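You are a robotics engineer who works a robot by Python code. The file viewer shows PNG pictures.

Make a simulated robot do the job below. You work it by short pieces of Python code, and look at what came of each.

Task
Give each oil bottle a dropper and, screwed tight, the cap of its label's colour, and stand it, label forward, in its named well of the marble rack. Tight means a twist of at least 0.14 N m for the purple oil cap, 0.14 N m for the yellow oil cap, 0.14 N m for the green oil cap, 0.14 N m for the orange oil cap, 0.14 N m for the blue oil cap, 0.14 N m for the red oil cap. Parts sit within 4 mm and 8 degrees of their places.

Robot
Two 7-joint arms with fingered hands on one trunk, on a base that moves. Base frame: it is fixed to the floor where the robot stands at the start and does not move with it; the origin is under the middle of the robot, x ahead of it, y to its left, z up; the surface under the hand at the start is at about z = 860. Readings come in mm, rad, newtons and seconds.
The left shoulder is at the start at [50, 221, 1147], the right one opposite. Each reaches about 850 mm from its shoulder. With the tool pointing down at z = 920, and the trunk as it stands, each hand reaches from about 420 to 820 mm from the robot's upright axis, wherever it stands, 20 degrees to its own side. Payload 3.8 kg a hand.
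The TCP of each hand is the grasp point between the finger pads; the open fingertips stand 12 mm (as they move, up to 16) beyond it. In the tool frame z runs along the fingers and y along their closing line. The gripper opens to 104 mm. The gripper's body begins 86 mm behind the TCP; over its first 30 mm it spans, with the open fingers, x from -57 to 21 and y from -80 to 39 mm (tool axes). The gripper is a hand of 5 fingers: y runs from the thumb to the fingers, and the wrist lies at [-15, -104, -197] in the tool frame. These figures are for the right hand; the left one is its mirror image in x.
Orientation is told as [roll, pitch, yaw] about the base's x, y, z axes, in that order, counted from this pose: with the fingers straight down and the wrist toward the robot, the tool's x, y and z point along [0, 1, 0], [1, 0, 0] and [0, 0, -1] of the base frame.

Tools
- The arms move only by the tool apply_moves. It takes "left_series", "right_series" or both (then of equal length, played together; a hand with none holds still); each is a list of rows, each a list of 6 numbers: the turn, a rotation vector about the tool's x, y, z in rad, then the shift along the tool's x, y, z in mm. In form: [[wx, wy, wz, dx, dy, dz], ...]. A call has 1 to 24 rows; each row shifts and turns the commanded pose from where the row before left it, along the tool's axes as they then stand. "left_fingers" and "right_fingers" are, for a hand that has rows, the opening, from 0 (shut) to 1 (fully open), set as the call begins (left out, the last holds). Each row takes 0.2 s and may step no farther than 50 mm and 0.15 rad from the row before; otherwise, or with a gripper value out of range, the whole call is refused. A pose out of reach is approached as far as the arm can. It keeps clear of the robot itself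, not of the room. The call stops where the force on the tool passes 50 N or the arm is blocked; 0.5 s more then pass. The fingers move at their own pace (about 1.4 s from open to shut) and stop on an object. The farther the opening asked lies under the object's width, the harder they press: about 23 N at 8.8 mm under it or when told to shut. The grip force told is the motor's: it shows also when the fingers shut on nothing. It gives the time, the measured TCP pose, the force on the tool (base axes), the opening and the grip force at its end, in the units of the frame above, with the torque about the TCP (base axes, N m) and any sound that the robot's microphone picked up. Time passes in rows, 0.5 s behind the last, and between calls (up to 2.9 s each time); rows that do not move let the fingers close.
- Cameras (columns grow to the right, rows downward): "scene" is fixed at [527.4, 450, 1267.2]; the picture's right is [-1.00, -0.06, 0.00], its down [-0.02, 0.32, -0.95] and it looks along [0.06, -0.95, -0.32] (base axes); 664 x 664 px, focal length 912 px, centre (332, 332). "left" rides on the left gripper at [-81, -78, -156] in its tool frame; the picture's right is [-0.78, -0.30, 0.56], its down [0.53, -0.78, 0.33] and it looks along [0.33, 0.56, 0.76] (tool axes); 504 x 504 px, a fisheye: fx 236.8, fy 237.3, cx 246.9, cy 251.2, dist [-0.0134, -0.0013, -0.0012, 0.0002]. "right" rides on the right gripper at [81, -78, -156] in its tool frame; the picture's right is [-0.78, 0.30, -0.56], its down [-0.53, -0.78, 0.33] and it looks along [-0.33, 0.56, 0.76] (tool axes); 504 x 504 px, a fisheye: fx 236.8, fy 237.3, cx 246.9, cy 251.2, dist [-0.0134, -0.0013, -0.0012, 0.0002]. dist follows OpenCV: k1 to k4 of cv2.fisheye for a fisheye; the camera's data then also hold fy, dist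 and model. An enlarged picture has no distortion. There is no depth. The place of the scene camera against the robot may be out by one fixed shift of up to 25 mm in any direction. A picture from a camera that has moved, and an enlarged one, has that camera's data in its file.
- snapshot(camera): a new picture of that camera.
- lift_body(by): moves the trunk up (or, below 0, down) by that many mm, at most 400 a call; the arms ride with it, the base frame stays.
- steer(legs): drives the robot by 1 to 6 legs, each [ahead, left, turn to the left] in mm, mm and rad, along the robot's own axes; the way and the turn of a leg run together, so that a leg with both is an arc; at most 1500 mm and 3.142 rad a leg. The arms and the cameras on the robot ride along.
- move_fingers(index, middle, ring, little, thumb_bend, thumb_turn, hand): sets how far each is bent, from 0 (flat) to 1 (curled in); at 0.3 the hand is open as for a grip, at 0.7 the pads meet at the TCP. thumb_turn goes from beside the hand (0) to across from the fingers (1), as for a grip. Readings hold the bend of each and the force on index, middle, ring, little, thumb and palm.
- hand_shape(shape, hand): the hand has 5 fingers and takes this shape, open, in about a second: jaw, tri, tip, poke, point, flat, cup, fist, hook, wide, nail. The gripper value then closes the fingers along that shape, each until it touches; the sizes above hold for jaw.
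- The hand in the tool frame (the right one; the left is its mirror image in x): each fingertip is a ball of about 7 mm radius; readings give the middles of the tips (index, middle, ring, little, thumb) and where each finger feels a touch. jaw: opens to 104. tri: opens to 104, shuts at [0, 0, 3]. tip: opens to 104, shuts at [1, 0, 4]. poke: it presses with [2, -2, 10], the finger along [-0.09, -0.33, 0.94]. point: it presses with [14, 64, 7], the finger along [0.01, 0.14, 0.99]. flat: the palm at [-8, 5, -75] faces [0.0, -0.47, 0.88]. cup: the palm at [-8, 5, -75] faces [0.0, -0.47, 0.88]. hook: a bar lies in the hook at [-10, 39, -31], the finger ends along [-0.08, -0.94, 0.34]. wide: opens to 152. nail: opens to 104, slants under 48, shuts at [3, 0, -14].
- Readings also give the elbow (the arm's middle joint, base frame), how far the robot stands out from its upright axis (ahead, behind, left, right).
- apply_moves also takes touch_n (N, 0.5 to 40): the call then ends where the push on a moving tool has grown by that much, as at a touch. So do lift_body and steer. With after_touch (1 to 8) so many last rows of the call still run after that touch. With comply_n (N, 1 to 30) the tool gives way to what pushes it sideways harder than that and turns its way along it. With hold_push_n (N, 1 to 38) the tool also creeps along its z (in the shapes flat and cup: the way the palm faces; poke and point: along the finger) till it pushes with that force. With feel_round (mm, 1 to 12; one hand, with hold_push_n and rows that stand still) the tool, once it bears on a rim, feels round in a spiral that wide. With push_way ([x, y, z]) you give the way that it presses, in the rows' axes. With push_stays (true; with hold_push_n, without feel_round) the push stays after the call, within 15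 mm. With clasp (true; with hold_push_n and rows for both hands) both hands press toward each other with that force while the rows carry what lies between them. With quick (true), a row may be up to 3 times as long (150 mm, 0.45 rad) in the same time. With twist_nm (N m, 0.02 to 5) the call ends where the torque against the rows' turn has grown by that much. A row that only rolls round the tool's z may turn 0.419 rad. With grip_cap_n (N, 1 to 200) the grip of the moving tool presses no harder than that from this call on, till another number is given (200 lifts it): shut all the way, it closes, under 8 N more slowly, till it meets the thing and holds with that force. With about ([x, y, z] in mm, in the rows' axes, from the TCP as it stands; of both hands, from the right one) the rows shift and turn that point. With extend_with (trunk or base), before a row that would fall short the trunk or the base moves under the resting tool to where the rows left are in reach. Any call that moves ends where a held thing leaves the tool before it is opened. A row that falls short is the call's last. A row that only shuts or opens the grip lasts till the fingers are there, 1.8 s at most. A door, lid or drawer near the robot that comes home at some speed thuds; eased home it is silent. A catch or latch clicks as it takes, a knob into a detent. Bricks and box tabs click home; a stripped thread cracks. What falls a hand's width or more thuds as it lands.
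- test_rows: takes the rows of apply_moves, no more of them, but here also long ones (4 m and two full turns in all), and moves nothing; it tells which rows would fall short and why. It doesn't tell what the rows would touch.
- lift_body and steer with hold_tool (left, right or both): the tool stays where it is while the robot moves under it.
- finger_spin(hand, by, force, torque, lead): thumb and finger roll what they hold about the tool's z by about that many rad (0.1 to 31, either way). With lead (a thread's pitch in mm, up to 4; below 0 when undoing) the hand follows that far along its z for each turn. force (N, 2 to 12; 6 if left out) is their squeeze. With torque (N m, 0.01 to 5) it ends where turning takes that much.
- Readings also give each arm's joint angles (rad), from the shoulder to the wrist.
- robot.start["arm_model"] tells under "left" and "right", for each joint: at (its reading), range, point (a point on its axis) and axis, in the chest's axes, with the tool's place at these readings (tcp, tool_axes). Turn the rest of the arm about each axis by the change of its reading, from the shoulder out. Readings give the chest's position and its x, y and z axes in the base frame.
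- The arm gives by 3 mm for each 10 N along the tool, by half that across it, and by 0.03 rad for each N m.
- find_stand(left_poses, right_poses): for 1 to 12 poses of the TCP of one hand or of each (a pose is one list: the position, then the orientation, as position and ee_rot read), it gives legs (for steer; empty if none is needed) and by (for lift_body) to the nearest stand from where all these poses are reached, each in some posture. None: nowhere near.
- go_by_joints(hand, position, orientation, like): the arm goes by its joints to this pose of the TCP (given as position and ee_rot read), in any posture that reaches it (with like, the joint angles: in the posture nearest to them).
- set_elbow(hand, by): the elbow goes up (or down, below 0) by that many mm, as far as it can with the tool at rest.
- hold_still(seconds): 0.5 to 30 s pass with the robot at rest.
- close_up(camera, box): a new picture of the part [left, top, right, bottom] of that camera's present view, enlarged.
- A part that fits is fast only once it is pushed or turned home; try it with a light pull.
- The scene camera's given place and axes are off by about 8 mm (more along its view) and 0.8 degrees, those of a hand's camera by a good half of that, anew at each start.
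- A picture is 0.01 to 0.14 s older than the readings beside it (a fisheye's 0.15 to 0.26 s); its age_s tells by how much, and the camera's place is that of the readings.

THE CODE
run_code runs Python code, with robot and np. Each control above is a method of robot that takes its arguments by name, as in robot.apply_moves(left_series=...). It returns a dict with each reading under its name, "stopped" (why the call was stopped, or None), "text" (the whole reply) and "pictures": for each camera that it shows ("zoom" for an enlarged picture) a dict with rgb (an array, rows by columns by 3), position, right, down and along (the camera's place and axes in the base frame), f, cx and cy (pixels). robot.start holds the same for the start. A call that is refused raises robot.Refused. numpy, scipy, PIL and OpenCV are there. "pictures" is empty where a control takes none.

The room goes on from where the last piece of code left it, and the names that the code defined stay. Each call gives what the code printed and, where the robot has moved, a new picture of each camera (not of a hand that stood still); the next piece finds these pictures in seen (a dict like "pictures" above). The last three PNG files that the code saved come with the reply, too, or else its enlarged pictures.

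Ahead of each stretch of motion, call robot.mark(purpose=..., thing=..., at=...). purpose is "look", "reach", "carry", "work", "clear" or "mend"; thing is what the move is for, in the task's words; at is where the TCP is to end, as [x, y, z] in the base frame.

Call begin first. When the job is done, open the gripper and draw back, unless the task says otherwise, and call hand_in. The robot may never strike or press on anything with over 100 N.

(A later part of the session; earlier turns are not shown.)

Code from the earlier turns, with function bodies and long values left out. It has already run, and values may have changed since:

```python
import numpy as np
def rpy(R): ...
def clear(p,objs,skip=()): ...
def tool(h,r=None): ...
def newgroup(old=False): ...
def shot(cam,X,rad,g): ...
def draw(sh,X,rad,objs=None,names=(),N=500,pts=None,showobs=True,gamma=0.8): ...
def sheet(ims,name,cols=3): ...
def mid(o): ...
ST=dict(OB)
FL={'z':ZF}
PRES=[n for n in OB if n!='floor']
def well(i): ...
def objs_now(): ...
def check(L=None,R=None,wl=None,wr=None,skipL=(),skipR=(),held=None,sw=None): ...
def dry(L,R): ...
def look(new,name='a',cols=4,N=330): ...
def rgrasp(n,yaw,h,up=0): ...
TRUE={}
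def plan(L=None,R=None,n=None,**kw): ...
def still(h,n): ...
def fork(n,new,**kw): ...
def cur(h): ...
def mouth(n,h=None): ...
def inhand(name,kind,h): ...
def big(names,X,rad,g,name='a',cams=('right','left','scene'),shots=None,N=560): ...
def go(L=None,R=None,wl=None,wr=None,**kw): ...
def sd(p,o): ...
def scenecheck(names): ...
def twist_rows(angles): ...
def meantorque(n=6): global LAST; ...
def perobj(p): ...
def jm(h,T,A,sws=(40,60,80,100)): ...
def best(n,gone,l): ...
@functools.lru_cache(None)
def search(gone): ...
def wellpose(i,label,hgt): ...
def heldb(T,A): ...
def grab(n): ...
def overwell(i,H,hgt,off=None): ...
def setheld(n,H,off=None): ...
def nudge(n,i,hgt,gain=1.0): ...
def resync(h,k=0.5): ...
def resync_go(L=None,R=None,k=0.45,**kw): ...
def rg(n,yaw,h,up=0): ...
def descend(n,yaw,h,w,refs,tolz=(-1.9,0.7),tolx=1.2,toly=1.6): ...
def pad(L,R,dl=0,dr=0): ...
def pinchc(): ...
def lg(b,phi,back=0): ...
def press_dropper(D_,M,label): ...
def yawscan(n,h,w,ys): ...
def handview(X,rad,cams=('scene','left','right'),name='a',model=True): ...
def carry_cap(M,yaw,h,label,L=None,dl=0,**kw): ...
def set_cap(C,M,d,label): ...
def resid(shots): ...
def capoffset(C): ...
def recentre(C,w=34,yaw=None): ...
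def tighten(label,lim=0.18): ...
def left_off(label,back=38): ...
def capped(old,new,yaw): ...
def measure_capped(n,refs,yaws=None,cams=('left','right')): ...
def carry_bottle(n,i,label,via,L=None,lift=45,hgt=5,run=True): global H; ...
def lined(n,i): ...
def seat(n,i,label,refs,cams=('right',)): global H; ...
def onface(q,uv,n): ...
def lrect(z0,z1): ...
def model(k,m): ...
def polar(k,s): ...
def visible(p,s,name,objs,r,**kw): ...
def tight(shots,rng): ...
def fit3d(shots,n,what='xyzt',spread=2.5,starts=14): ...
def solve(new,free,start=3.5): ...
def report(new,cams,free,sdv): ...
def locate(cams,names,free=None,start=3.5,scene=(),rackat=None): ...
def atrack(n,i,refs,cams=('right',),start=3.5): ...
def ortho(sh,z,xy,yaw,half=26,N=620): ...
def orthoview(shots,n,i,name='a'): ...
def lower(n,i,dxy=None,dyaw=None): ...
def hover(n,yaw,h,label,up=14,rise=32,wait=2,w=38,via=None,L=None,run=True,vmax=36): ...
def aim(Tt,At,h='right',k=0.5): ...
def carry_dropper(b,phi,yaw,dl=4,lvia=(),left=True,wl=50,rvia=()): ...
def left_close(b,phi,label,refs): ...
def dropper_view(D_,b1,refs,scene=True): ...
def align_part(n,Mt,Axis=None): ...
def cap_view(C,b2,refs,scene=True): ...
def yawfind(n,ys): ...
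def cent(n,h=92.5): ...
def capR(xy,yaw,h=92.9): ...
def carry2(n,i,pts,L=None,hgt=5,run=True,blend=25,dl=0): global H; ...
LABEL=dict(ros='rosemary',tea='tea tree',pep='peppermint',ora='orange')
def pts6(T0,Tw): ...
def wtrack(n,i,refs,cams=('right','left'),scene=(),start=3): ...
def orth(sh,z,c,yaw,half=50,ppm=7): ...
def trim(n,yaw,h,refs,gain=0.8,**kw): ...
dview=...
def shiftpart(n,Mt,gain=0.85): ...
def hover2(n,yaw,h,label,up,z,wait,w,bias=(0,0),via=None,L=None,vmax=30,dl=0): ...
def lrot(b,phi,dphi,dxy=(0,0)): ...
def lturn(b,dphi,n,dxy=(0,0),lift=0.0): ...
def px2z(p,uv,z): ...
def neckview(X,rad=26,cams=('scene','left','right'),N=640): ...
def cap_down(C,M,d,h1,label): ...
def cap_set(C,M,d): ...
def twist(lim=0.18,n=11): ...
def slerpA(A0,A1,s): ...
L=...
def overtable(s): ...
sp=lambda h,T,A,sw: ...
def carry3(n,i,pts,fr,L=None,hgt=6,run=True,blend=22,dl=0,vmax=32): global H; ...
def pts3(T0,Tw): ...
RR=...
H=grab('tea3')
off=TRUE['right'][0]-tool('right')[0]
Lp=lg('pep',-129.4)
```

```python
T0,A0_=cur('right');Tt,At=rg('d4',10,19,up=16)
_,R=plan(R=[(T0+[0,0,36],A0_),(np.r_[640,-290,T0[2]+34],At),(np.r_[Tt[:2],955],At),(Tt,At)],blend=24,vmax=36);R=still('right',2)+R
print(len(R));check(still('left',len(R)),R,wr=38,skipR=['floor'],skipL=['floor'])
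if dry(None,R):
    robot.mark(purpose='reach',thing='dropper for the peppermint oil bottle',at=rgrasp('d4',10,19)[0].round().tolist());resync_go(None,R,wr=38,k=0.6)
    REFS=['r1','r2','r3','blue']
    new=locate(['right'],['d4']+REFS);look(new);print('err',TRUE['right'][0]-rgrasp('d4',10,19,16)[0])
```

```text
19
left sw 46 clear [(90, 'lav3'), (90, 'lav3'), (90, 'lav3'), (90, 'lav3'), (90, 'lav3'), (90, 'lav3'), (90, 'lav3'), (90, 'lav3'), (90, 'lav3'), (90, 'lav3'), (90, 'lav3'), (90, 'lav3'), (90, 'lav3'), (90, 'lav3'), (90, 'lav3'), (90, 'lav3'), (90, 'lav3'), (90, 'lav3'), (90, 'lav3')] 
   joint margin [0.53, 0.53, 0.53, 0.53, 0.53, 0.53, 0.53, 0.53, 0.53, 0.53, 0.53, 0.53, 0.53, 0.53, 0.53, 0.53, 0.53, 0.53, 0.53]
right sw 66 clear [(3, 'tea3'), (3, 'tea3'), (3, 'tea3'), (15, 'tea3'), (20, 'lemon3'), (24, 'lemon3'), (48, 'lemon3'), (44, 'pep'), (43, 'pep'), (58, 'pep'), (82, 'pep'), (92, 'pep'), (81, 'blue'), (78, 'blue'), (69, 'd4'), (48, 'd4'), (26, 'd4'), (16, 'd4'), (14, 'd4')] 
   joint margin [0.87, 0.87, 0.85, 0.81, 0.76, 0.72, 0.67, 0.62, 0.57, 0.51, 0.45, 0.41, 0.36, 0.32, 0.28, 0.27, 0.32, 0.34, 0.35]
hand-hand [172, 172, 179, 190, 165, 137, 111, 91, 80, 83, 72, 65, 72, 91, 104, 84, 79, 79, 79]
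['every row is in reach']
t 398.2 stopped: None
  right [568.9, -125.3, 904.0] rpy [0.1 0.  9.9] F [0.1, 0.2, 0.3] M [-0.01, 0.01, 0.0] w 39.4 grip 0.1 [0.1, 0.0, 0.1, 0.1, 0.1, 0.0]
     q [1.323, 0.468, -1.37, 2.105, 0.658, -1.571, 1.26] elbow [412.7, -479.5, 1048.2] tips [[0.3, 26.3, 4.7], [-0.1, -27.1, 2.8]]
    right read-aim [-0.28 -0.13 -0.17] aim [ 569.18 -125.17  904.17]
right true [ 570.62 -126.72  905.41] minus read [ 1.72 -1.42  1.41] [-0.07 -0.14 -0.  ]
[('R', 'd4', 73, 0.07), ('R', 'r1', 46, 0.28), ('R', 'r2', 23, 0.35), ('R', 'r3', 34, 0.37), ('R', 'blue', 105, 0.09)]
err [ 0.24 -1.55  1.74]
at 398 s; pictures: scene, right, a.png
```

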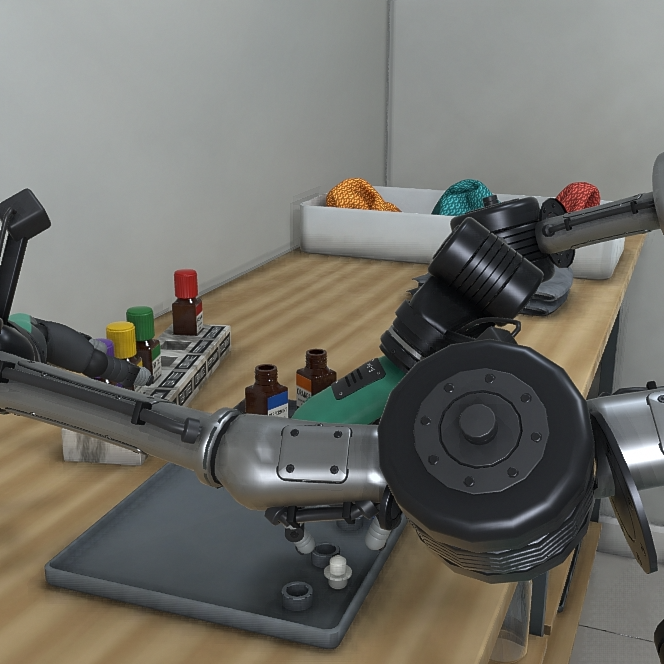

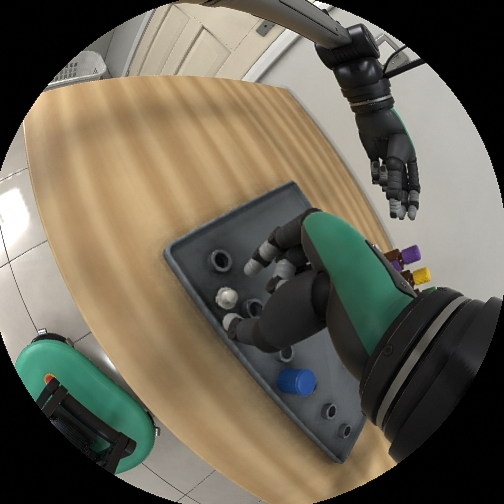

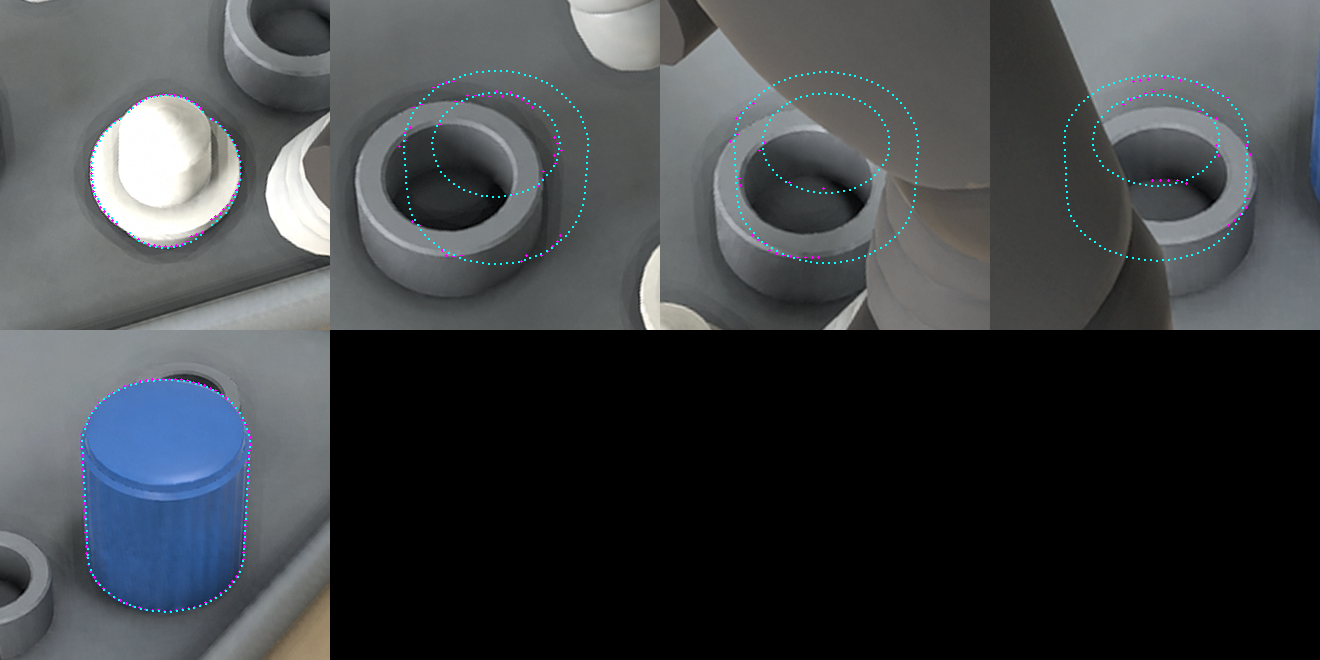

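```python
REFS=['blue']
new=locate(['right'],['d4']+REFS);print('err',TRUE['right'][0]-rgrasp('d4',10,19,16)[0])
ok=descend('d4',10,19.5,22,REFS,tolz=(-2.2,0.3));print(ok)
if ok: r=go(None,still('right',3),wr=0,grip_cap_n=10)
g=newgroup();X=np.r_[ST['d4']['xy'],885.];sheet([draw(shot(c,X,34,g),X,34,N=620) for c in('scene','left','right')],'a',3)
```

```text
right true [ 570.64 -126.72  905.35] minus read [ 1.74 -1.42  1.35] [-0.06 -0.05  0.01]
[('R', 'd4', 73, 0.06), ('R', 'blue', 105, 0.08)]
err [ 0.26 -1.55  1.68]
t 399.9 stopped: None
  right [569.6, -125.1, 889.6] rpy [0.1 0.  9.9] F [0.8, -0.7, 1.2] M [0.02, -0.01, 0.03] w 21.5 grip 0.1 [0.0, 0.0, 0.1, 0.0, 0.5, 0.0]
     q [1.295, 0.471, -1.395, 2.094, 0.62, -1.541, 1.264] elbow [409.4, -480.3, 1043.0] tips [[-0.1, 18.2, 3.8], [0.1, -17.9, 2.5]]
  > right_touch: [-, -, -, -, [3.2, -22.5, 12.3]]
    right read-aim [ 0.63 -0.67  1.82] aim [ 568.97 -124.43  887.78]
right true [ 570.18 -121.74  891.45] minus read [0.58 3.36 1.85] [-0.02 -0.05 -0.03]
[('R', 'd4', 59, 0.08), ('R', 'blue', 108, 0.2)]
error base [-0.2   3.43  3.28] tool [ 3.41  0.4  -3.28]
False
at 400 s; pictures: scene, right, a.png
```

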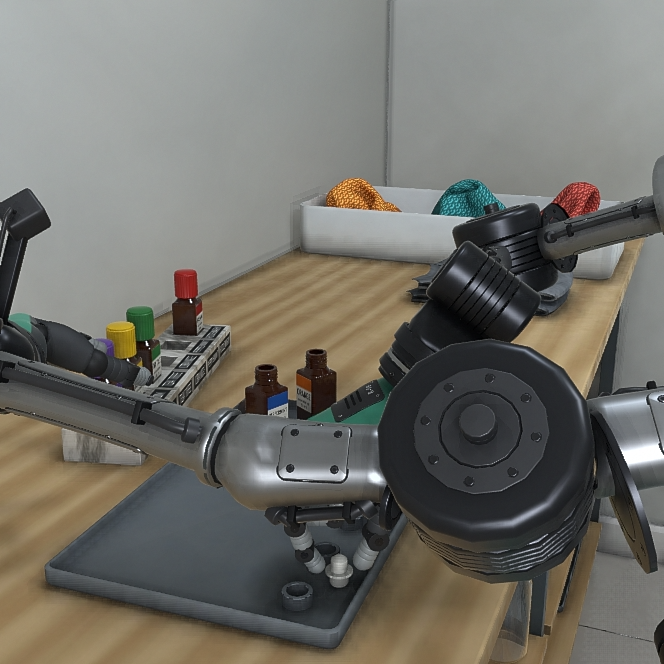

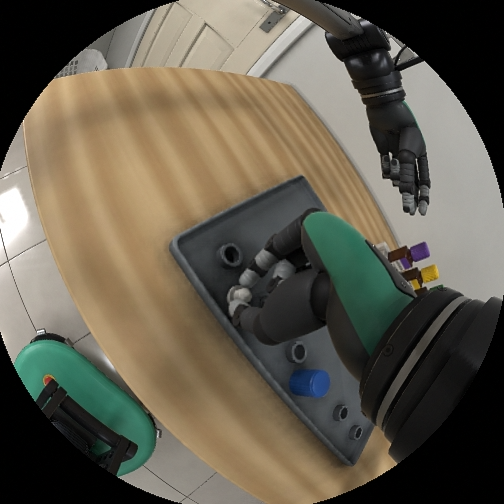

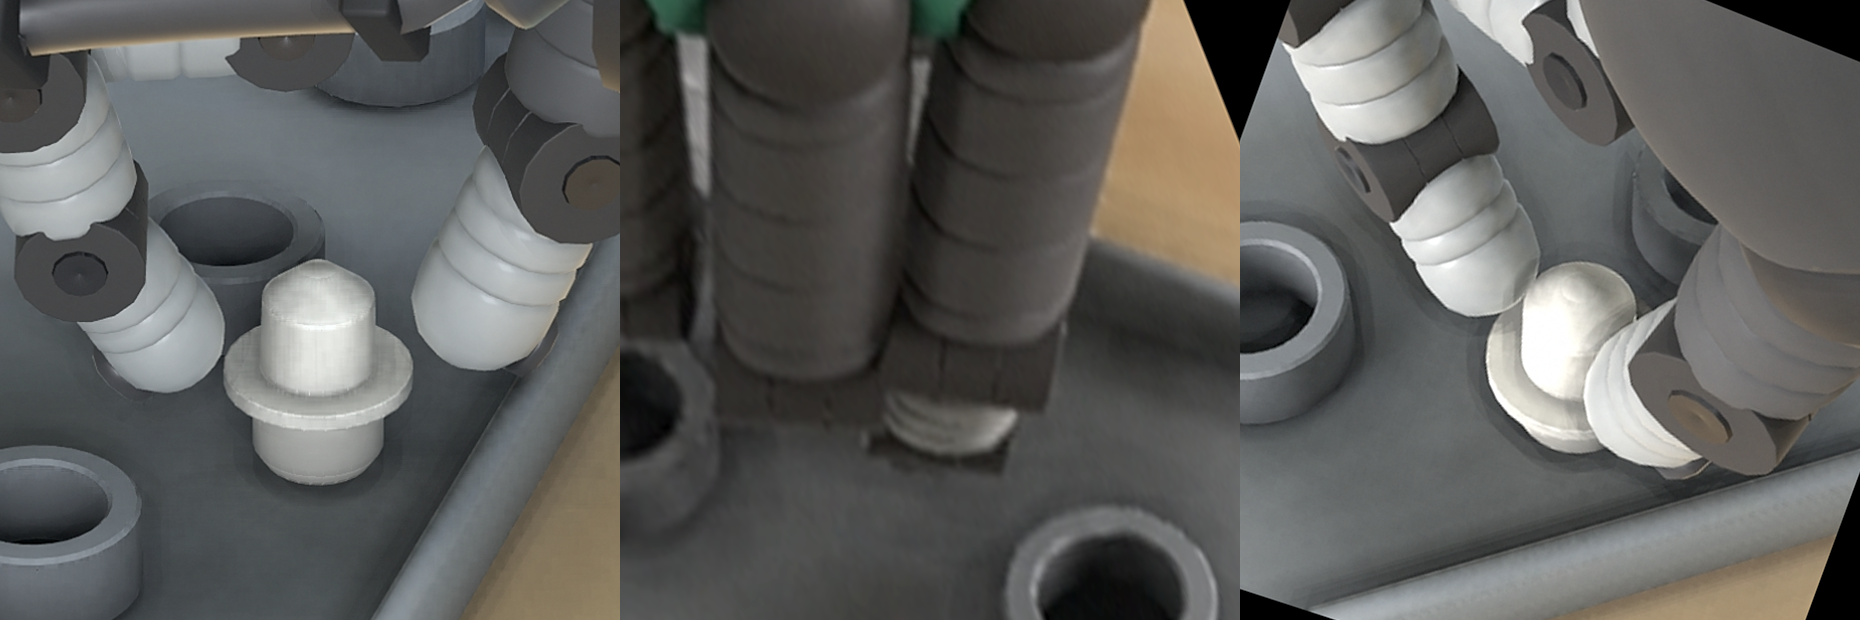

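```python
Tc,Ac=cur('right');Tn=Tc+Ac@np.array([-2.0,0.3,0])+[0,0,0.8]
r=go(None,[(Tn,Ac)]*2)
new=locate(['right'],['d4']+REFS,start=3);print('err',TRUE['right'][0]-rgrasp('d4',10,19)[0])
g=newgroup();sheet([draw(shot(c,X,34,g),X,34,N=620) for c in('scene','left','right')],'a',3)
```

```text
t 400.4 stopped: None
  right [568.9, -127.7, 888.7] rpy [0.1 0.  9.9] F [-0.4, 0.0, -0.4] M [0.0, 0.02, 0.02] w 22.7 grip 0.1 [0.0, 0.0, 0.0, 0.0, 0.1, 0.0]
     q [1.295, 0.478, -1.391, 2.098, 0.621, -1.541, 1.26] elbow [407.6, -484.9, 1042.4] tips [[-0.1, 18.2, 3.8], [0.3, -18.9, 2.1]]
    right read-aim [-0.9  -1.15 -0.42] aim [ 569.8  -126.55  889.12]
right true [ 567.83 -125.28  889.25] minus read [-1.07  2.42  0.55] [-0.07  0.02 -0.01]
[('R', 'd4', 68, 0.1), ('R', 'blue', 108, 0.23)]
err [-2.55 -0.11  1.58]
at 400 s; pictures: scene, a.png
```

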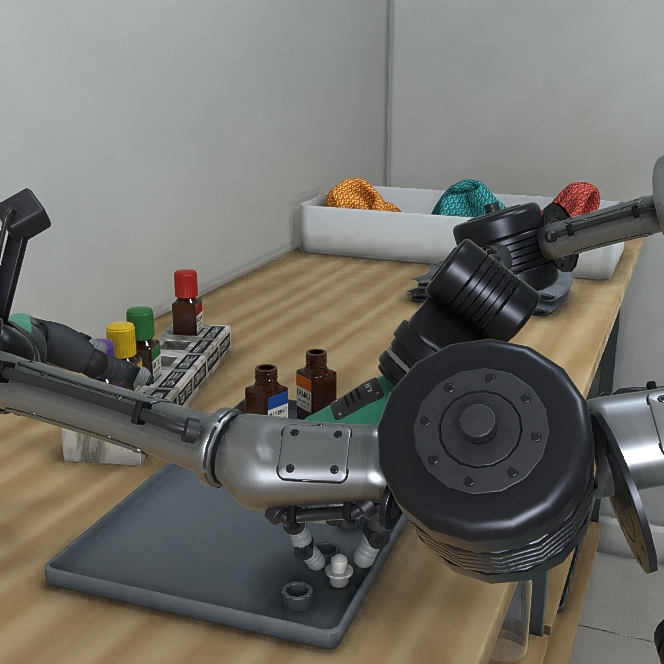

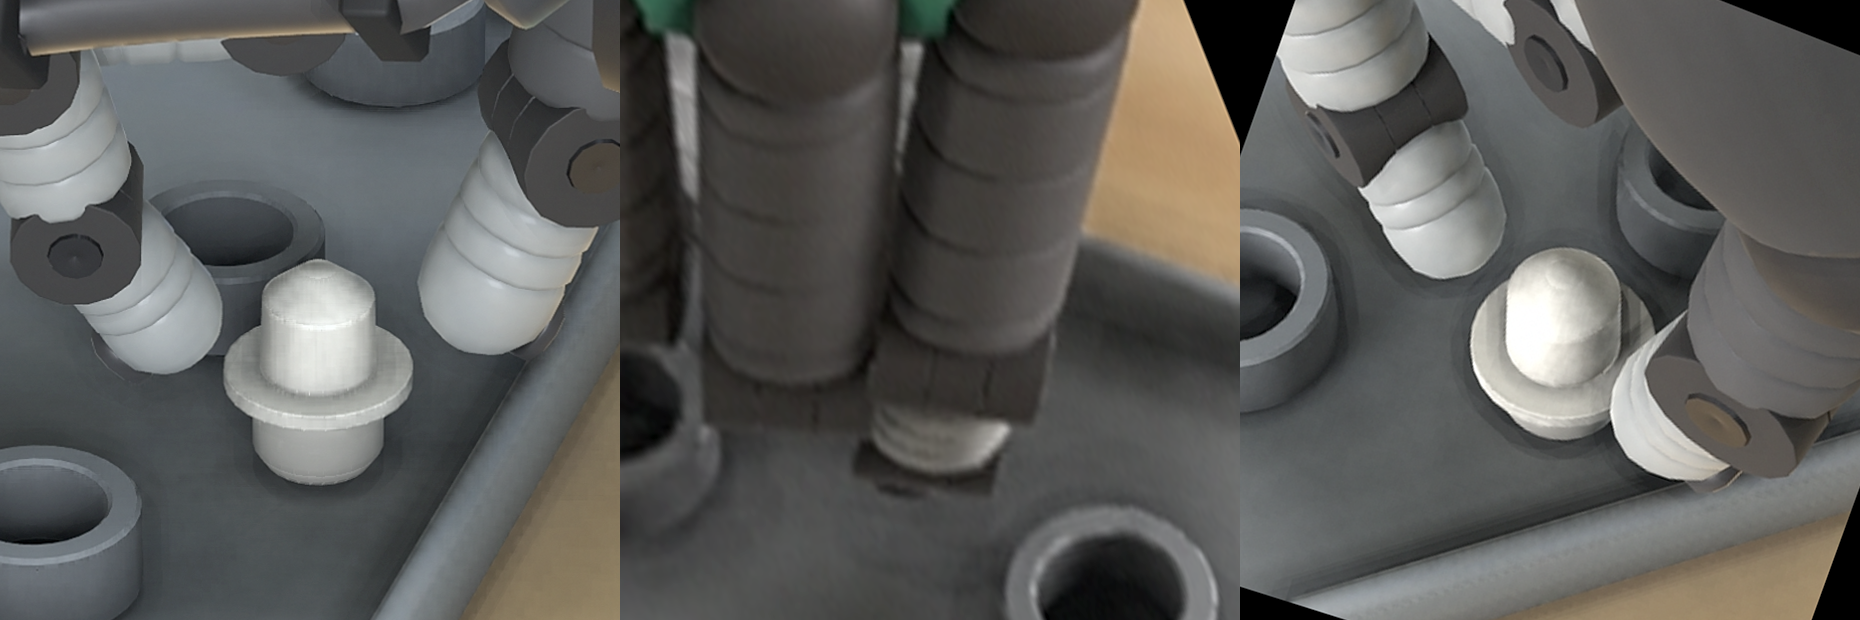

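```python
r=go(None,still('right',3),wr=0,grip_cap_n=10)
new=locate(['right'],['d4']+REFS,free={'d4':'xzt'},scene=['d4']);big(['d4'],mid(ST['d4']),30,new[0]['g'],shots=new,cams=('right','scene'))
PRES.remove('d4');PHI=ST['pep']['yaw']-270
L,R,ok=carry_dropper('pep',PHI,0,dl=2)
```

```text
t 402.3 stopped: None
  right [568.8, -127.7, 888.6] rpy [0.1 0.  9.9] F [-0.2, 0.4, 0.2] M [-0.01, 0.01, -0.02] w 8.7 grip 10.2 [9.3, 0.1, 0.1, 0.0, 9.3, 0.0]
     q [1.295, 0.478, -1.393, 2.098, 0.621, -1.541, 1.26] elbow [407.6, -484.9, 1042.4] tips [[1.0, 12.1, 3.3], [-0.1, -9.8, 3.0]]
  > left_mean force: [0.01, 0.01, 0.04]
  > right_mean force: [0.22, 0.22, -0.06]
  > right_touch: [[0.5, 7.2, 4.0], -, -, -, [-0.5, -4.9, 2.6]]
    right read-aim [-1.   -1.15 -0.52] aim [ 569.8  -126.55  889.12]
right true [ 568.69 -129.89  886.75] minus read [-0.11 -2.19 -1.85] [-0.12  0.06  0.16]
[('R', 'd4', 38, 0.05), ('R', 'blue', 110, 0.08), ('S', 'd4', 68, 0.11)]
d4 [ 570.78 -127.74] z 865.07 yaw 0 tilt [-0.34  1.43]
15
left sw 46 clear [(91, 'lav3'), (91, 'lav3'), (86, 'lav3'), (75, 'lav3'), (64, 'lav3'), (58, 'lav3'), (54, 'lav3'), (32, 'pep'), (12, 'pep'), (9, 'pep'), (9, 'pep'), (9, 'pep'), (9, 'pep'), (9, 'pep'), (9, 'pep')] 
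   joint margin [0.52, 0.52, 0.53, 0.54, 0.55, 0.54, 0.53, 0.52, 0.5, 0.49, 0.48, 0.48, 0.48, 0.48, 0.48]
right sw 76 clear [(18, 'r1'), (31, 'r1'), (55, 'r1'), (83, 'r1'), (95, 'r2'), (95, 'r2'), (90, 'blue'), (89, 'blue'), (89, 'pep'), (71, 'pep'), (46, 'pep'), (25, 'pep'), (18, 'pep'), (11, 'pep'), (9, 'pep')] 
   joint margin [0.41, 0.41, 0.36, 0.32, 0.31, 0.34, 0.37, 0.37, 0.38, 0.4, 0.43, 0.46, 0.49, 0.49, 0.49]
hand-hand [79, 78, 82, 90, 91, 72, 49, 27, 12, 19, 28, 37, 47, 46, 44]
['every row is in reach']
at 402 s; pictures: scene, right, a.png
```

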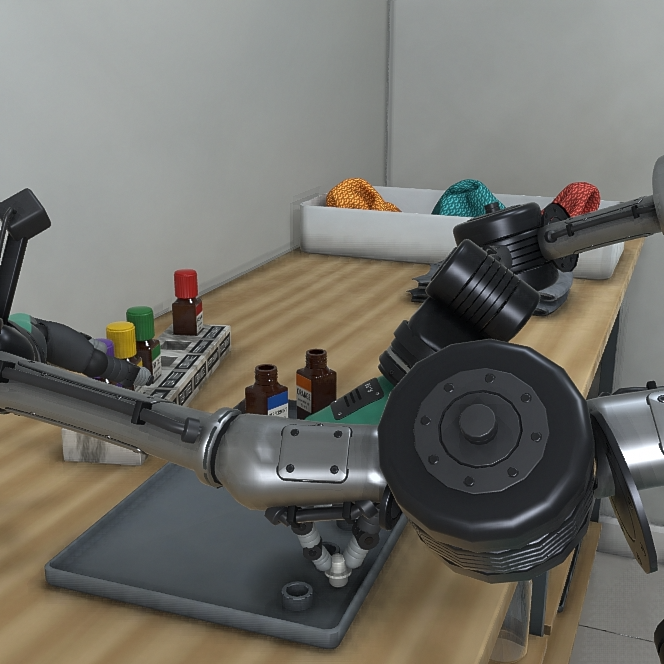

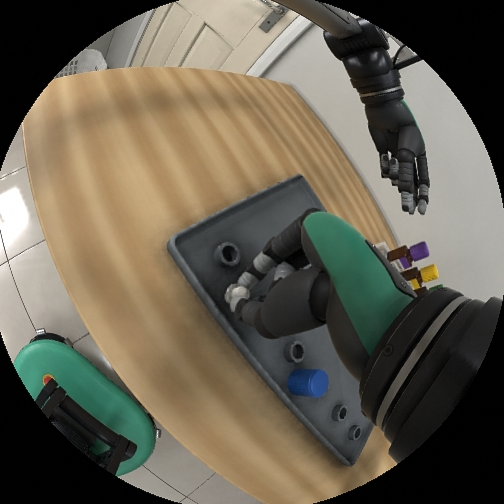

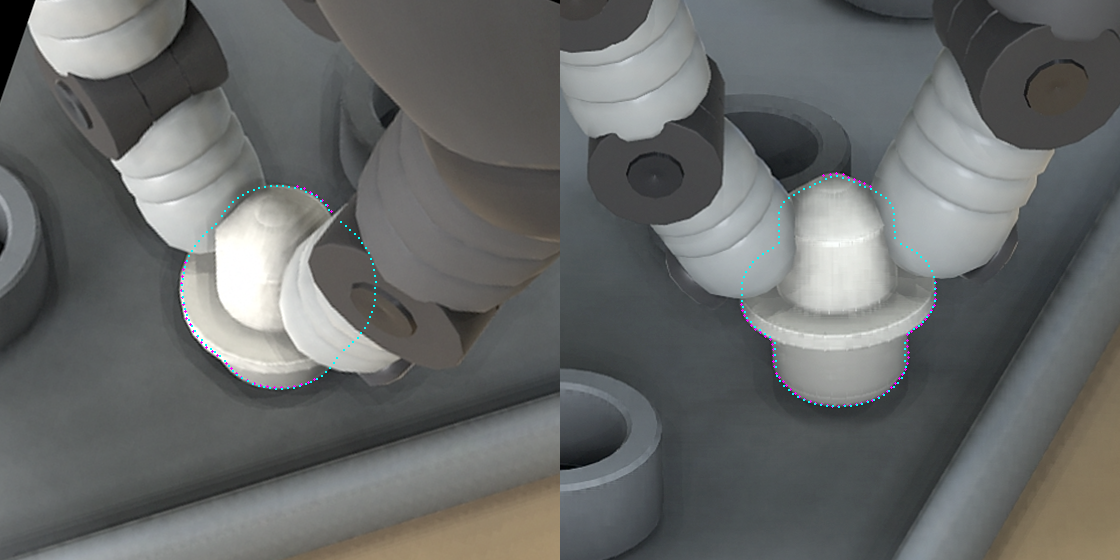

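```python
L,R,ok=carry_dropper('pep',PHI,0,dl=6)
if ok:
    robot.mark(purpose='carry',thing='dropper to the peppermint oil bottle',at=R[-1][0].round().tolist())
    resync_go(L,R,wl=50);inhand('D5','d',18.5);REFS=['d6','ora','blue','orange']
    okl=left_close('pep',PHI,'peppermint',REFS);print(okl)
    fork('pep','pep1',tilt=np.zeros(2));M=dview('D5','pep1',REFS)
```

```text
16
left sw 46 clear [(91, 'lav3'), (91, 'lav3'), (91, 'lav3'), (91, 'lav3'), (91, 'lav3'), (91, 'lav3'), (86, 'lav3'), (75, 'lav3'), (64, 'lav3'), (58, 'lav3'), (54, 'lav3'), (32, 'pep'), (12, 'pep'), (9, 'pep'), (9, 'pep'), (9, 'pep')] 
   joint margin [0.52, 0.52, 0.52, 0.52, 0.52, 0.52, 0.53, 0.54, 0.55, 0.54, 0.53, 0.52, 0.5, 0.49, 0.48, 0.48]
right sw 76 clear [(18, 'r1'), (31, 'r1'), (55, 'r1'), (83, 'r1'), (95, 'r2'), (95, 'r2'), (90, 'blue'), (89, 'blue'), (89, 'pep'), (71, 'pep'), (46, 'pep'), (25, 'pep'), (18, 'pep'), (11, 'pep'), (9, 'pep'), (9, 'pep')] 
   joint margin [0.41, 0.41, 0.36, 0.32, 0.31, 0.34, 0.37, 0.37, 0.38, 0.4, 0.43, 0.46, 0.49, 0.49, 0.49, 0.49]
hand-hand [79, 78, 82, 91, 107, 109, 92, 76, 59, 46, 43, 42, 47, 43, 43, 44]
['every row is in reach']
t 405.9 stopped: None
  left [654.7, -360.3, 913.3] rpy [-62.9   0.1 -39.8] F [0.0, 0.0, -0.8] M [-0.02, -0.02, -0.01] w 48.8 grip 0.0 [0.0, 0.0, 0.1, 0.0, 0.0, 0.0]
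     q [1.073, 0.094, -0.955, 1.065, 1.752, -0.862, 0.164] elbow [450.7, 68.7, 986.0] tips [[-8.9, 31.2, 3.8], [9.4, 31.3, 4.3], [0.8, -32.2, 3.9]]
  right [652.7, -364.8, 978.6] rpy [0.1 0.2 0.3] F [0.3, 0.5, 0.7] M [0.04, -0.02, 0.0] w 8.7 grip 10.3 [9.2, 0.0, 0.0, 0.0, 9.2, 0.1]
     q [1.319, 1.014, -1.031, 2.021, 0.998, -1.398, 0.826] elbow [316.1, -600.0, 1095.5] tips [[1.0, 12.1, 3.3], [-0.1, -9.8, 3.0]]
  > right_touch: [[-0.3, 7.1, 4.5], -, -, -, [1.0, -5.6, 2.7]]
    left read-aim [-0.94  1.86  0.87] aim [ 655.64 -362.16  912.43]
    right read-aim [ 1.11 -0.67 -0.74] aim [ 651.59 -364.13  979.34]
left true [ 656.69 -359.71  913.67] minus read [1.99 0.59 0.37] [ 0.09 -0.03 -0.04]
[('L', 'pep', 176, 0.24), ('L', 'd6', 71, 0.1), ('L', 'ora', 261, 0.2), ('L', 'blue', 64, 0.12), ('L', 'orange', 37, 0.08)]
left error in tool [-0.01 -1.4  -2.71]
t 407.6 stopped: None
  left [655.0, -359.9, 913.2] rpy [-62.9   0.1 -39.8] F [0.6, -0.8, -0.4] M [0.01, -0.03, 0.03] w 26.9 grip 16.9 [8.0, 8.5, 0.1, 0.1, 16.3, 0.0]
     q [1.073, 0.096, -0.953, 1.065, 1.752, -0.862, 0.162] elbow [450.7, 68.7, 986.0] tips [[-9.5, 20.8, 3.9], [8.6, 20.6, 4.8], [-0.1, -20.5, 2.9]]
  > left_mean force: [0.02, -0.13, 0.15]
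  > left_touch: [[-9.4, 15.7, 4.3], [8.8, 16.1, 3.3], -, -, [0.0, -16.1, 2.7]]
  > right_mean force: [0.07, -0.07, -0.25]
  > right_touch: [[-0.2, 6.9, 3.7], -, -, -, [0.1, -6.9, 2.9]]
    left read-aim [-0.22  1.43  0.38] aim [ 655.22 -361.33  912.82]
True
left true [ 656.31 -359.47  912.73] minus read [ 1.31  0.43 -0.47] [ 0.1  -0.08 -0.01]
right true [ 654.01 -363.63  976.95] minus read [ 1.21  0.97 -1.75] [0.02 0.02 0.15]
[('L', 'D5', 66, 0.07), ('L', 'pep1', 134, 0.15), ('L', 'd6', 71, 0.07), ('L', 'ora', 267, 0.18), ('L', 'blue', 64, 0.1), ('L', 'orange', 37, 0.07), ('R', 'D5', 38, 0.05), ('R', 'pep1', 173, 0.21), ('R', 'd6', 61, 0.03), ('R', 'ora', 143, 0.2), ('R', 'blue', 44, 0.08), ('S', 'D5', 53, 0.12), ('S', 'pep1', 249, 0.17)]
D5 [ 652.91 -364.22] z 955.35 yaw 0 tilt [-0.54  1.56]
pep1 [ 653.93 -363.28] z 865.07 yaw 140.5 tilt [0. 0.]
== stem-mouth [-1.02 -0.94  5.11]
at 408 s; pictures: scene, right, left, a.png
```

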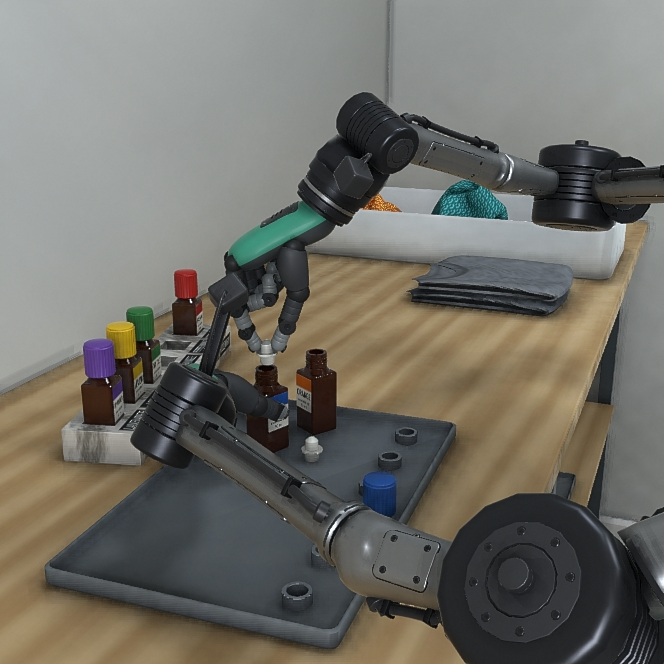

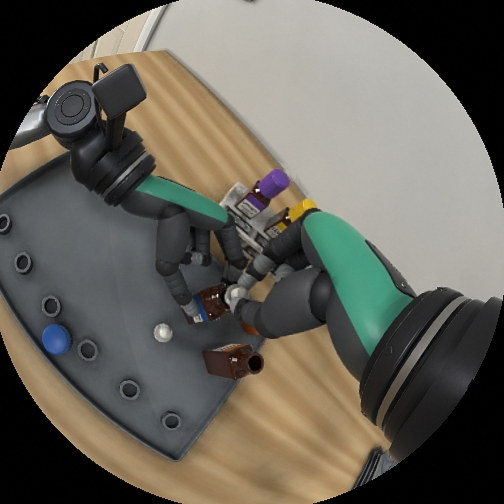

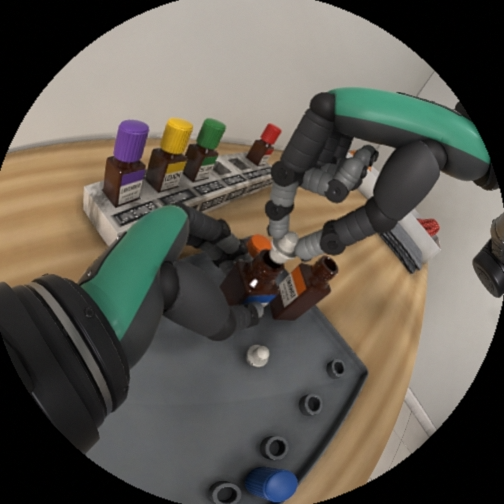

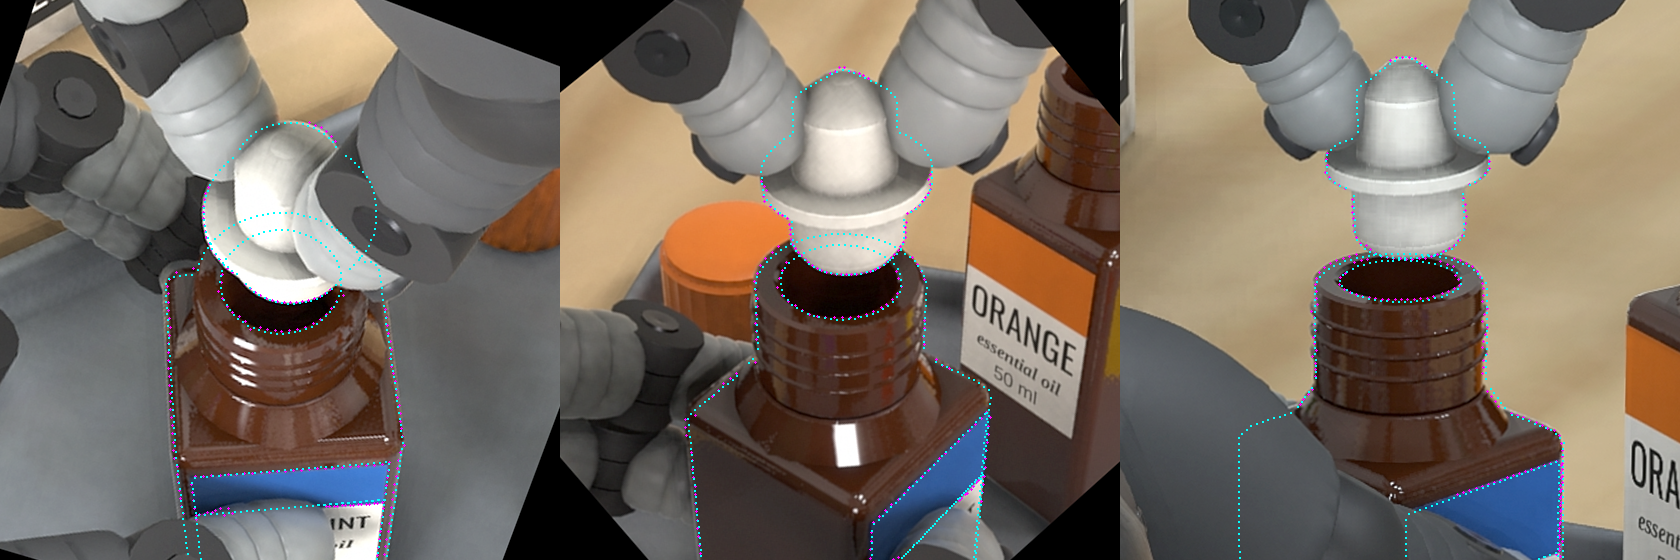

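```python
ok=press_dropper('D5',M,'peppermint');print(ok)
if ok:
    PRES.remove('D5');fork('pep1','pep2',k='B')
    new=locate(['left','right'],['pep2']+REFS,free={'pep2':'xyzt'},scene=['pep2']);big(['pep2'],mouth('pep2'),36,new[0]['g'],shots=new)
else: M=dview('D5','pep1',REFS)
```

```text
t 410.1 stopped: stopped in row 10 (right hand): the force on the tool changed by as much as was asked; the commanded pose now lies on the row's line, as far along as the tool got
  right [653.3, -365.4, 964.7] rpy [0.  0.2 0.3] F [0.2, -0.8, 0.1] M [-0.02, -0.02, -0.06] w 6.7 grip 9.1 [9.2, 0.1, 0.0, 0.0, 9.2, 0.1]
     q [1.312, 1.019, -1.068, 2.018, 0.976, -1.36, 0.84] elbow [315.3, -597.7, 1092.0] tips [[1.3, 10.7, 4.0], [0.0, -10.1, 3.2]]
  > left_touch: [[-8.0, 16.3, 2.3], [8.9, 16.7, 3.8], -, -, [-1.5, -15.3, 3.1]]
  > right_touch: [[-0.4, 7.3, 3.7], -, -, -, [0.1, -6.1, 3.2]]
  > heard: snap
  > stopped in row 10 (right hand): the force on the tool changed by as much as was asked; the commanded pose now lies on the row's line, as far along as the tool got
    right read-aim [ 0.06 -1.83  0.3 ] aim [ 653.24 -363.57  964.4 ]
stem in by 8.890638792931895
t 411.3 stopped: None
  right [653.1, -364.2, 966.3] rpy [0.1 0.2 0.3] F [1.2, -0.5, -1.6] M [0.02, -0.05, 0.02] w 6.2 grip 9.8 [9.3, 0.0, 0.1, 0.1, 8.2, 0.0]
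     q [1.314, 1.021, -1.066, 2.021, 0.979, -1.363, 0.84] elbow [315.8, -601.5, 1093.2] tips [[1.3, 10.7, 4.0], [0.0, -10.1, 3.2]]
  > left_mean force: [-1.12, 0.12, 1.9]
  > left_touch: [[-8.3, 16.2, 2.9], [7.6, 15.8, 4.6], -, -, [-0.3, -16.5, 3.0]]
  > right_mean force: [0.68, -0.03, -2.25]
  > right_touch: [[0.8, 6.8, 4.7], -, -, -, [-0.2, -6.2, 3.2]]
    right read-aim [-0.14 -0.63 -0.9 ] aim [ 653.24 -363.57  967.2 ]
True
left true [ 656.18 -359.61  913.8 ] minus read [ 1.28  0.49 -0.  ] [ 0.04 -0.15  0.01]
right true [ 653.95 -364.33  966.  ] minus read [ 0.85 -0.13 -0.3 ] [-0.02  0.    0.04]
[('L', 'pep2', 89, 0.12), ('L', 'd6', 70, 0.1), ('L', 'ora', 196, 0.16), ('L', 'blue', 64, 0.1), ('L', 'orange', 18, 0.07), ('R', 'pep2', 129, 0.16), ('R', 'd6', 64, 0.03), ('R', 'ora', 131, 0.21), ('R', 'blue', 48, 0.08), ('S', 'pep2', 203, 0.2)]
pep2 [ 653.52 -363.19] z 866.88 yaw 139.4 tilt [-0.34  0.03]
at 411 s; pictures: scene, right, a.png
```

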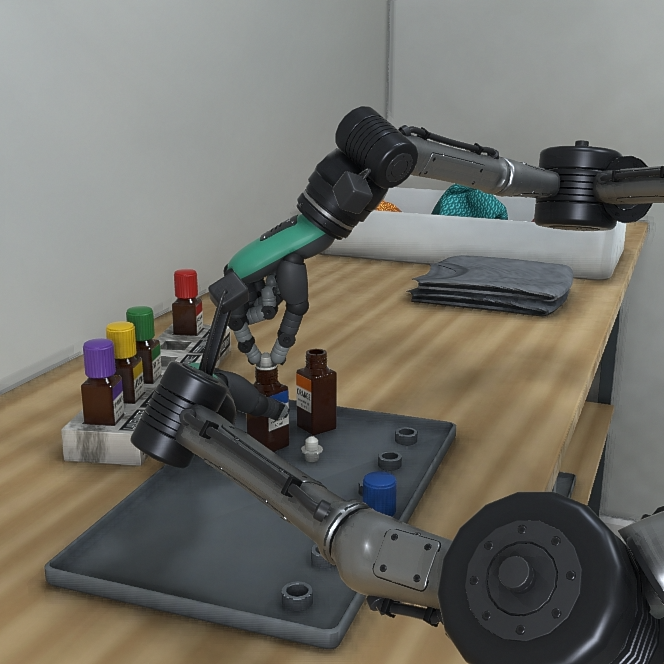

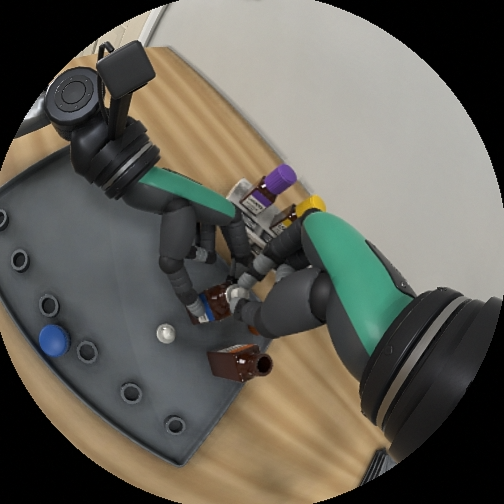

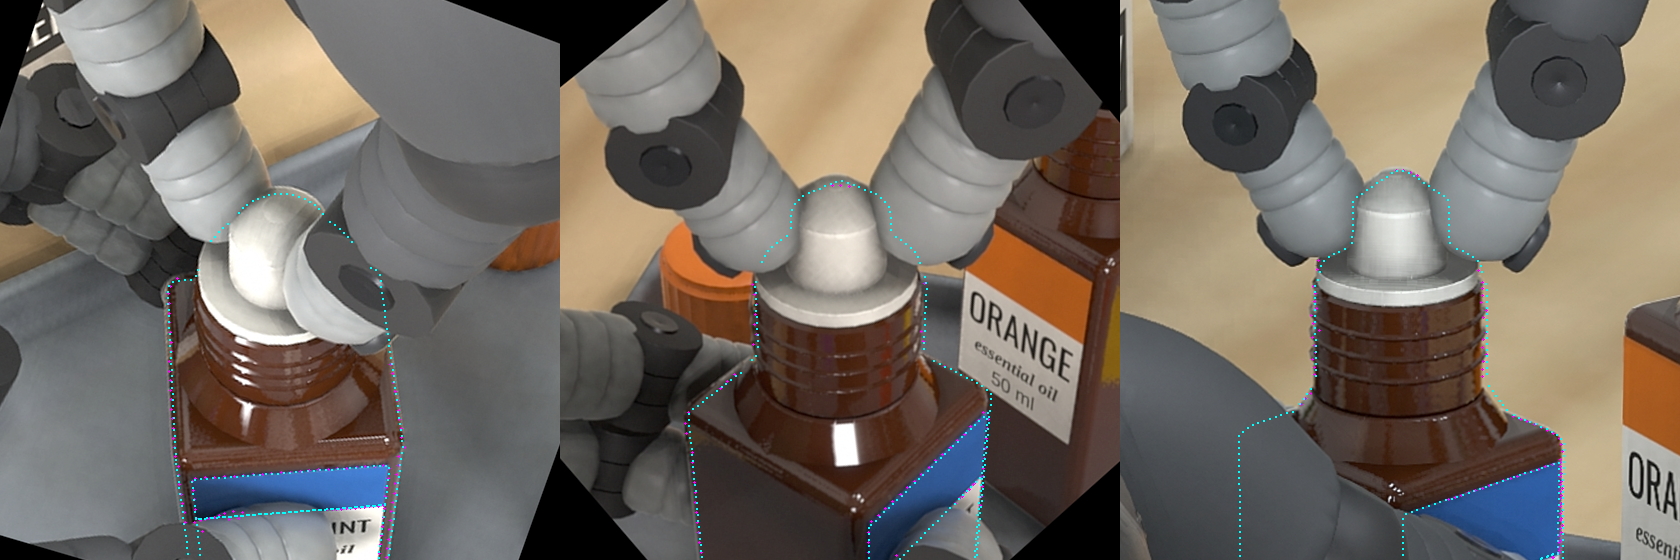

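```python
ST['pep2'].update(z=FL['z'],tilt=np.zeros(2))
T0,A0_=cur('right');Tt,At=rg('blue',5,23.5,up=18)
_,R=plan(R=[(np.r_[T0[:2],992],A0_),(np.r_[585,-305,985],At),(np.r_[Tt[:2],945],At),(Tt,At)],blend=20,vmax=30);R=still('right',1)+R
print(len(R));check(still('left',len(R)),R,wr=39,skipR=['floor'],skipL=['floor','pep2'])
if dry(None,R):
    robot.mark(purpose='reach',thing='blue oil cap',at=rgrasp('blue',5,23.5)[0].round().tolist());resync_go(None,R,wr=39,k=0.6)
    new=locate(['right'],['blue','d6','pep2','ora','lav3']);print('err',TRUE['right'][0]-rgrasp('blue',5,23.5,18)[0]);look(new)
```

```text
12
left sw 48 clear [(26, 'd6'), (26, 'd6'), (26, 'd6'), (26, 'd6'), (26, 'd6'), (26, 'd6'), (26, 'd6'), (26, 'd6'), (26, 'd6'), (26, 'd6'), (26, 'd6'), (26, 'd6')] 
   joint margin [0.49, 0.49, 0.49, 0.49, 0.49, 0.49, 0.49, 0.49, 0.49, 0.49, 0.49, 0.49]
right sw 76 clear [(13, 'pep2'), (14, 'pep2'), (18, 'pep2'), (21, 'pep2'), (40, 'pep2'), (59, 'pep2'), (71, 'pep2'), (54, 'blue'), (38, 'blue'), (20, 'blue'), (11, 'blue'), (9, 'blue')] 
   joint margin [0.49, 0.5, 0.47, 0.39, 0.31, 0.23, 0.18, 0.14, 0.11, 0.11, 0.12, 0.12]
hand-hand [22, 29, 43, 40, 37, 40, 37, 43, 54, 57, 58, 58]
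['every row is in reach']
t 415.5 stopped: None
  right [536.5, -240.8, 910.4] rpy [ 0.1 -0.4  5. ] F [-0.5, 0.0, -0.2] M [0.02, 0.0, 0.02] w 36.2 grip 0.1 [0.0, 0.1, 0.0, 0.0, 0.0, 0.0]
     q [1.21, 0.881, -1.237, 2.4, 0.691, -1.539, 1.223] elbow [337.3, -573.3, 1054.6] tips [[0.1, 26.8, 4.7], [-0.3, -27.6, 3.3]]
  > left_touch: [[-8.8, 16.0, 2.8], [9.2, 16.5, 4.0], -, -, [-0.6, -15.7, 3.2]]
    right read-aim [-2.41 -0.56 -0.27] aim [ 538.91 -240.24  910.67]
right true [ 537.95 -242.42  911.22] minus read [ 1.45 -1.62  0.82] [-0.04  0.04  0.11]
[('R', 'blue', 141, 0.08), ('R', 'lav3', 53, 0.03)]
err [-2.16 -2.18  1.05]
at 416 s; pictures: scene, right, a.png
```

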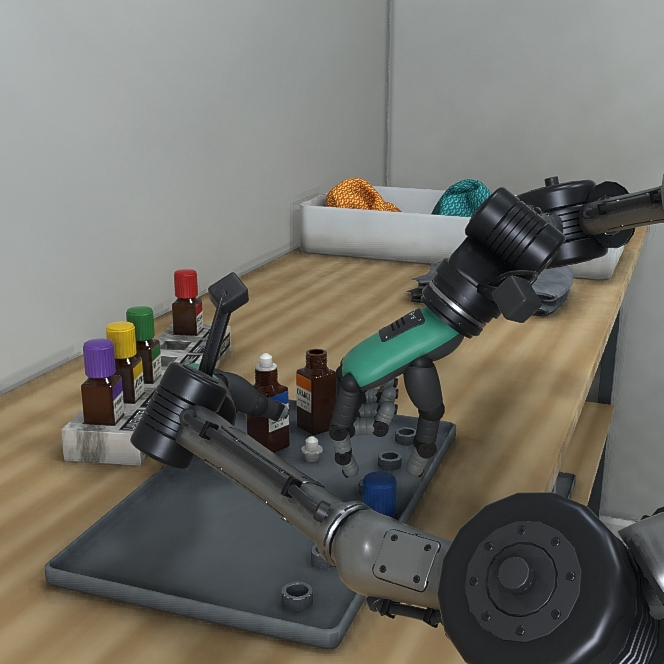

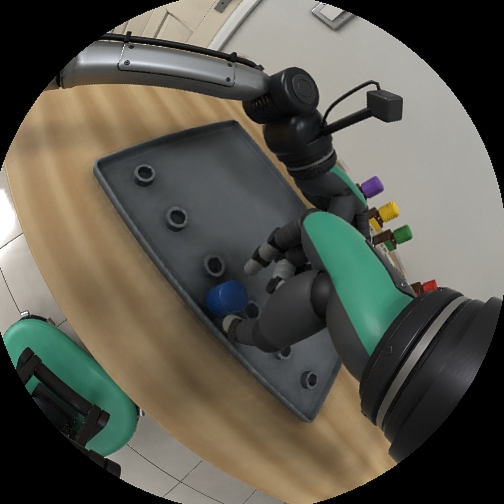

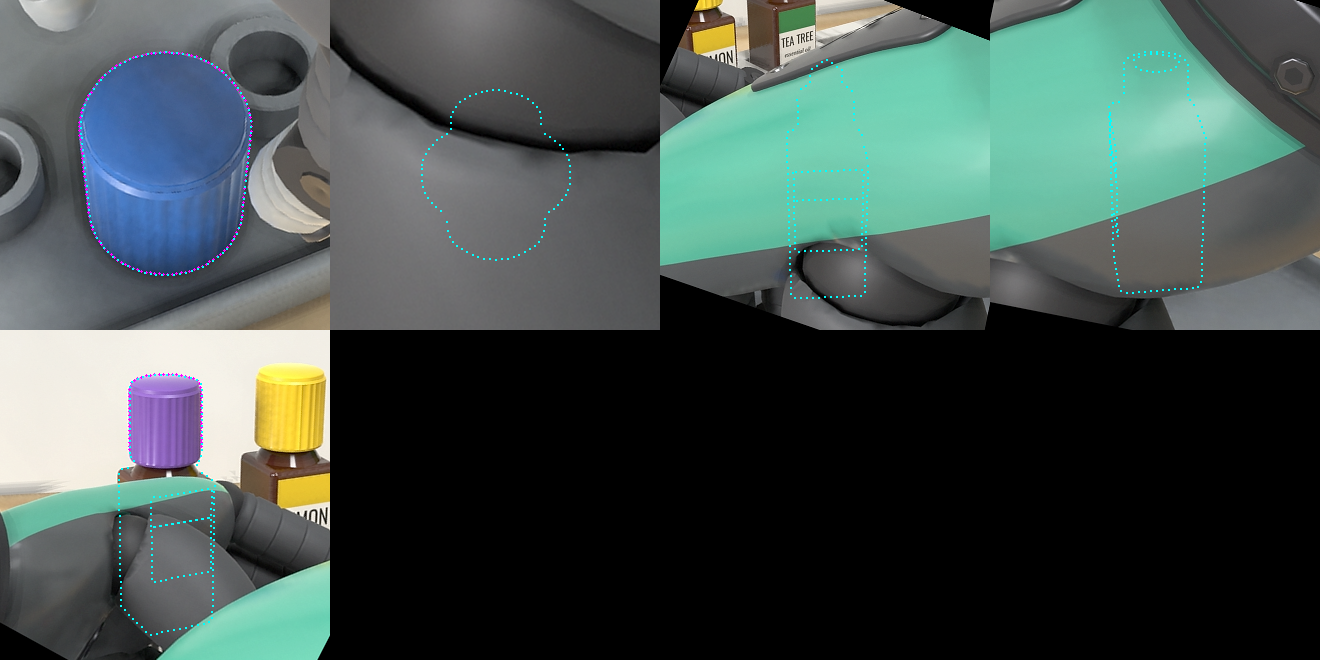

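```python
RB=['lav3','lemon3','tea3']
ok=descend('blue',5,23.5,39,RB,tolz=(-2.5,1.8),tolx=1.2,toly=2.2);print(ok)
if ok: r=go(None,still('right',4),wr=0,grip_cap_n=10)
g=newgroup();X=np.r_[ST['blue']['xy'],888.];sheet([draw(shot(c,X,42,g),X,42,N=620) for c in('scene','left','right')],'a',3)
```

```text
t 417.2 stopped: None
  right [539.7, -238.9, 891.2] rpy [0.2 0.2 5. ] F [0.5, -0.1, 0.5] M [0.01, -0.01, 0.0] w 36.2 grip 0.1 [0.1, 0.0, 0.1, 0.0, 0.0, 0.0]
     q [1.176, 0.878, -1.264, 2.377, 0.648, -1.508, 1.222] elbow [335.0, -570.9, 1048.5] tips [[0.1, 26.8, 4.7], [-0.3, -27.6, 3.3]]
  > left_touch: [[-8.6, 16.8, 2.9], [8.2, 15.6, 3.1], -, -, [0.3, -16.1, 2.9]]
    right read-aim [ 0.43  0.42 -0.86] aim [ 539.27 -239.32  892.06]
right true [ 542.07 -240.02  891.37] minus read [ 2.37 -1.12  0.17] [-0.02  0.1   0.06]
[('R', 'blue', 140, 0.09), ('R', 'lav3', 46, 0.15), ('R', 'lemon3', 110, 0.15), ('R', 'tea3', 137, 0.08)]
error base [ 1.96  0.22 -0.8 ] tool [0.04 1.97 0.8 ]
True
t 419.1 stopped: None
  right [539.7, -238.9, 891.2] rpy [0.1 0.1 5. ] F [-0.4, 0.5, 0.2] M [0.01, 0.0, -0.02] w 23.9 grip 10.4 [8.8, 0.0, 0.0, 0.1, 8.9, 0.0]
     q [1.176, 0.878, -1.264, 2.377, 0.648, -1.508, 1.222] elbow [335.0, -570.9, 1048.5] tips [[-0.7, 17.3, 3.7], [-0.2, -20.8, 3.0]]
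  > left_mean force: [0.05, -0.01, -0.11]
  > left_touch: [[-8.3, 16.1, 2.2], [8.2, 15.6, 3.2], -, -, [-0.3, -16.3, 1.7]]
  > right_mean force: [0.2, 0.03, 0.04]
  > right_touch: [[-0.1, 13.0, 4.4], -, -, -, [0.5, -15.4, 2.3]]
    right read-aim [ 0.3   0.29 -0.6 ] aim [ 539.4  -239.19  891.8 ]
at 419 s; pictures: scene, right, a.png
```

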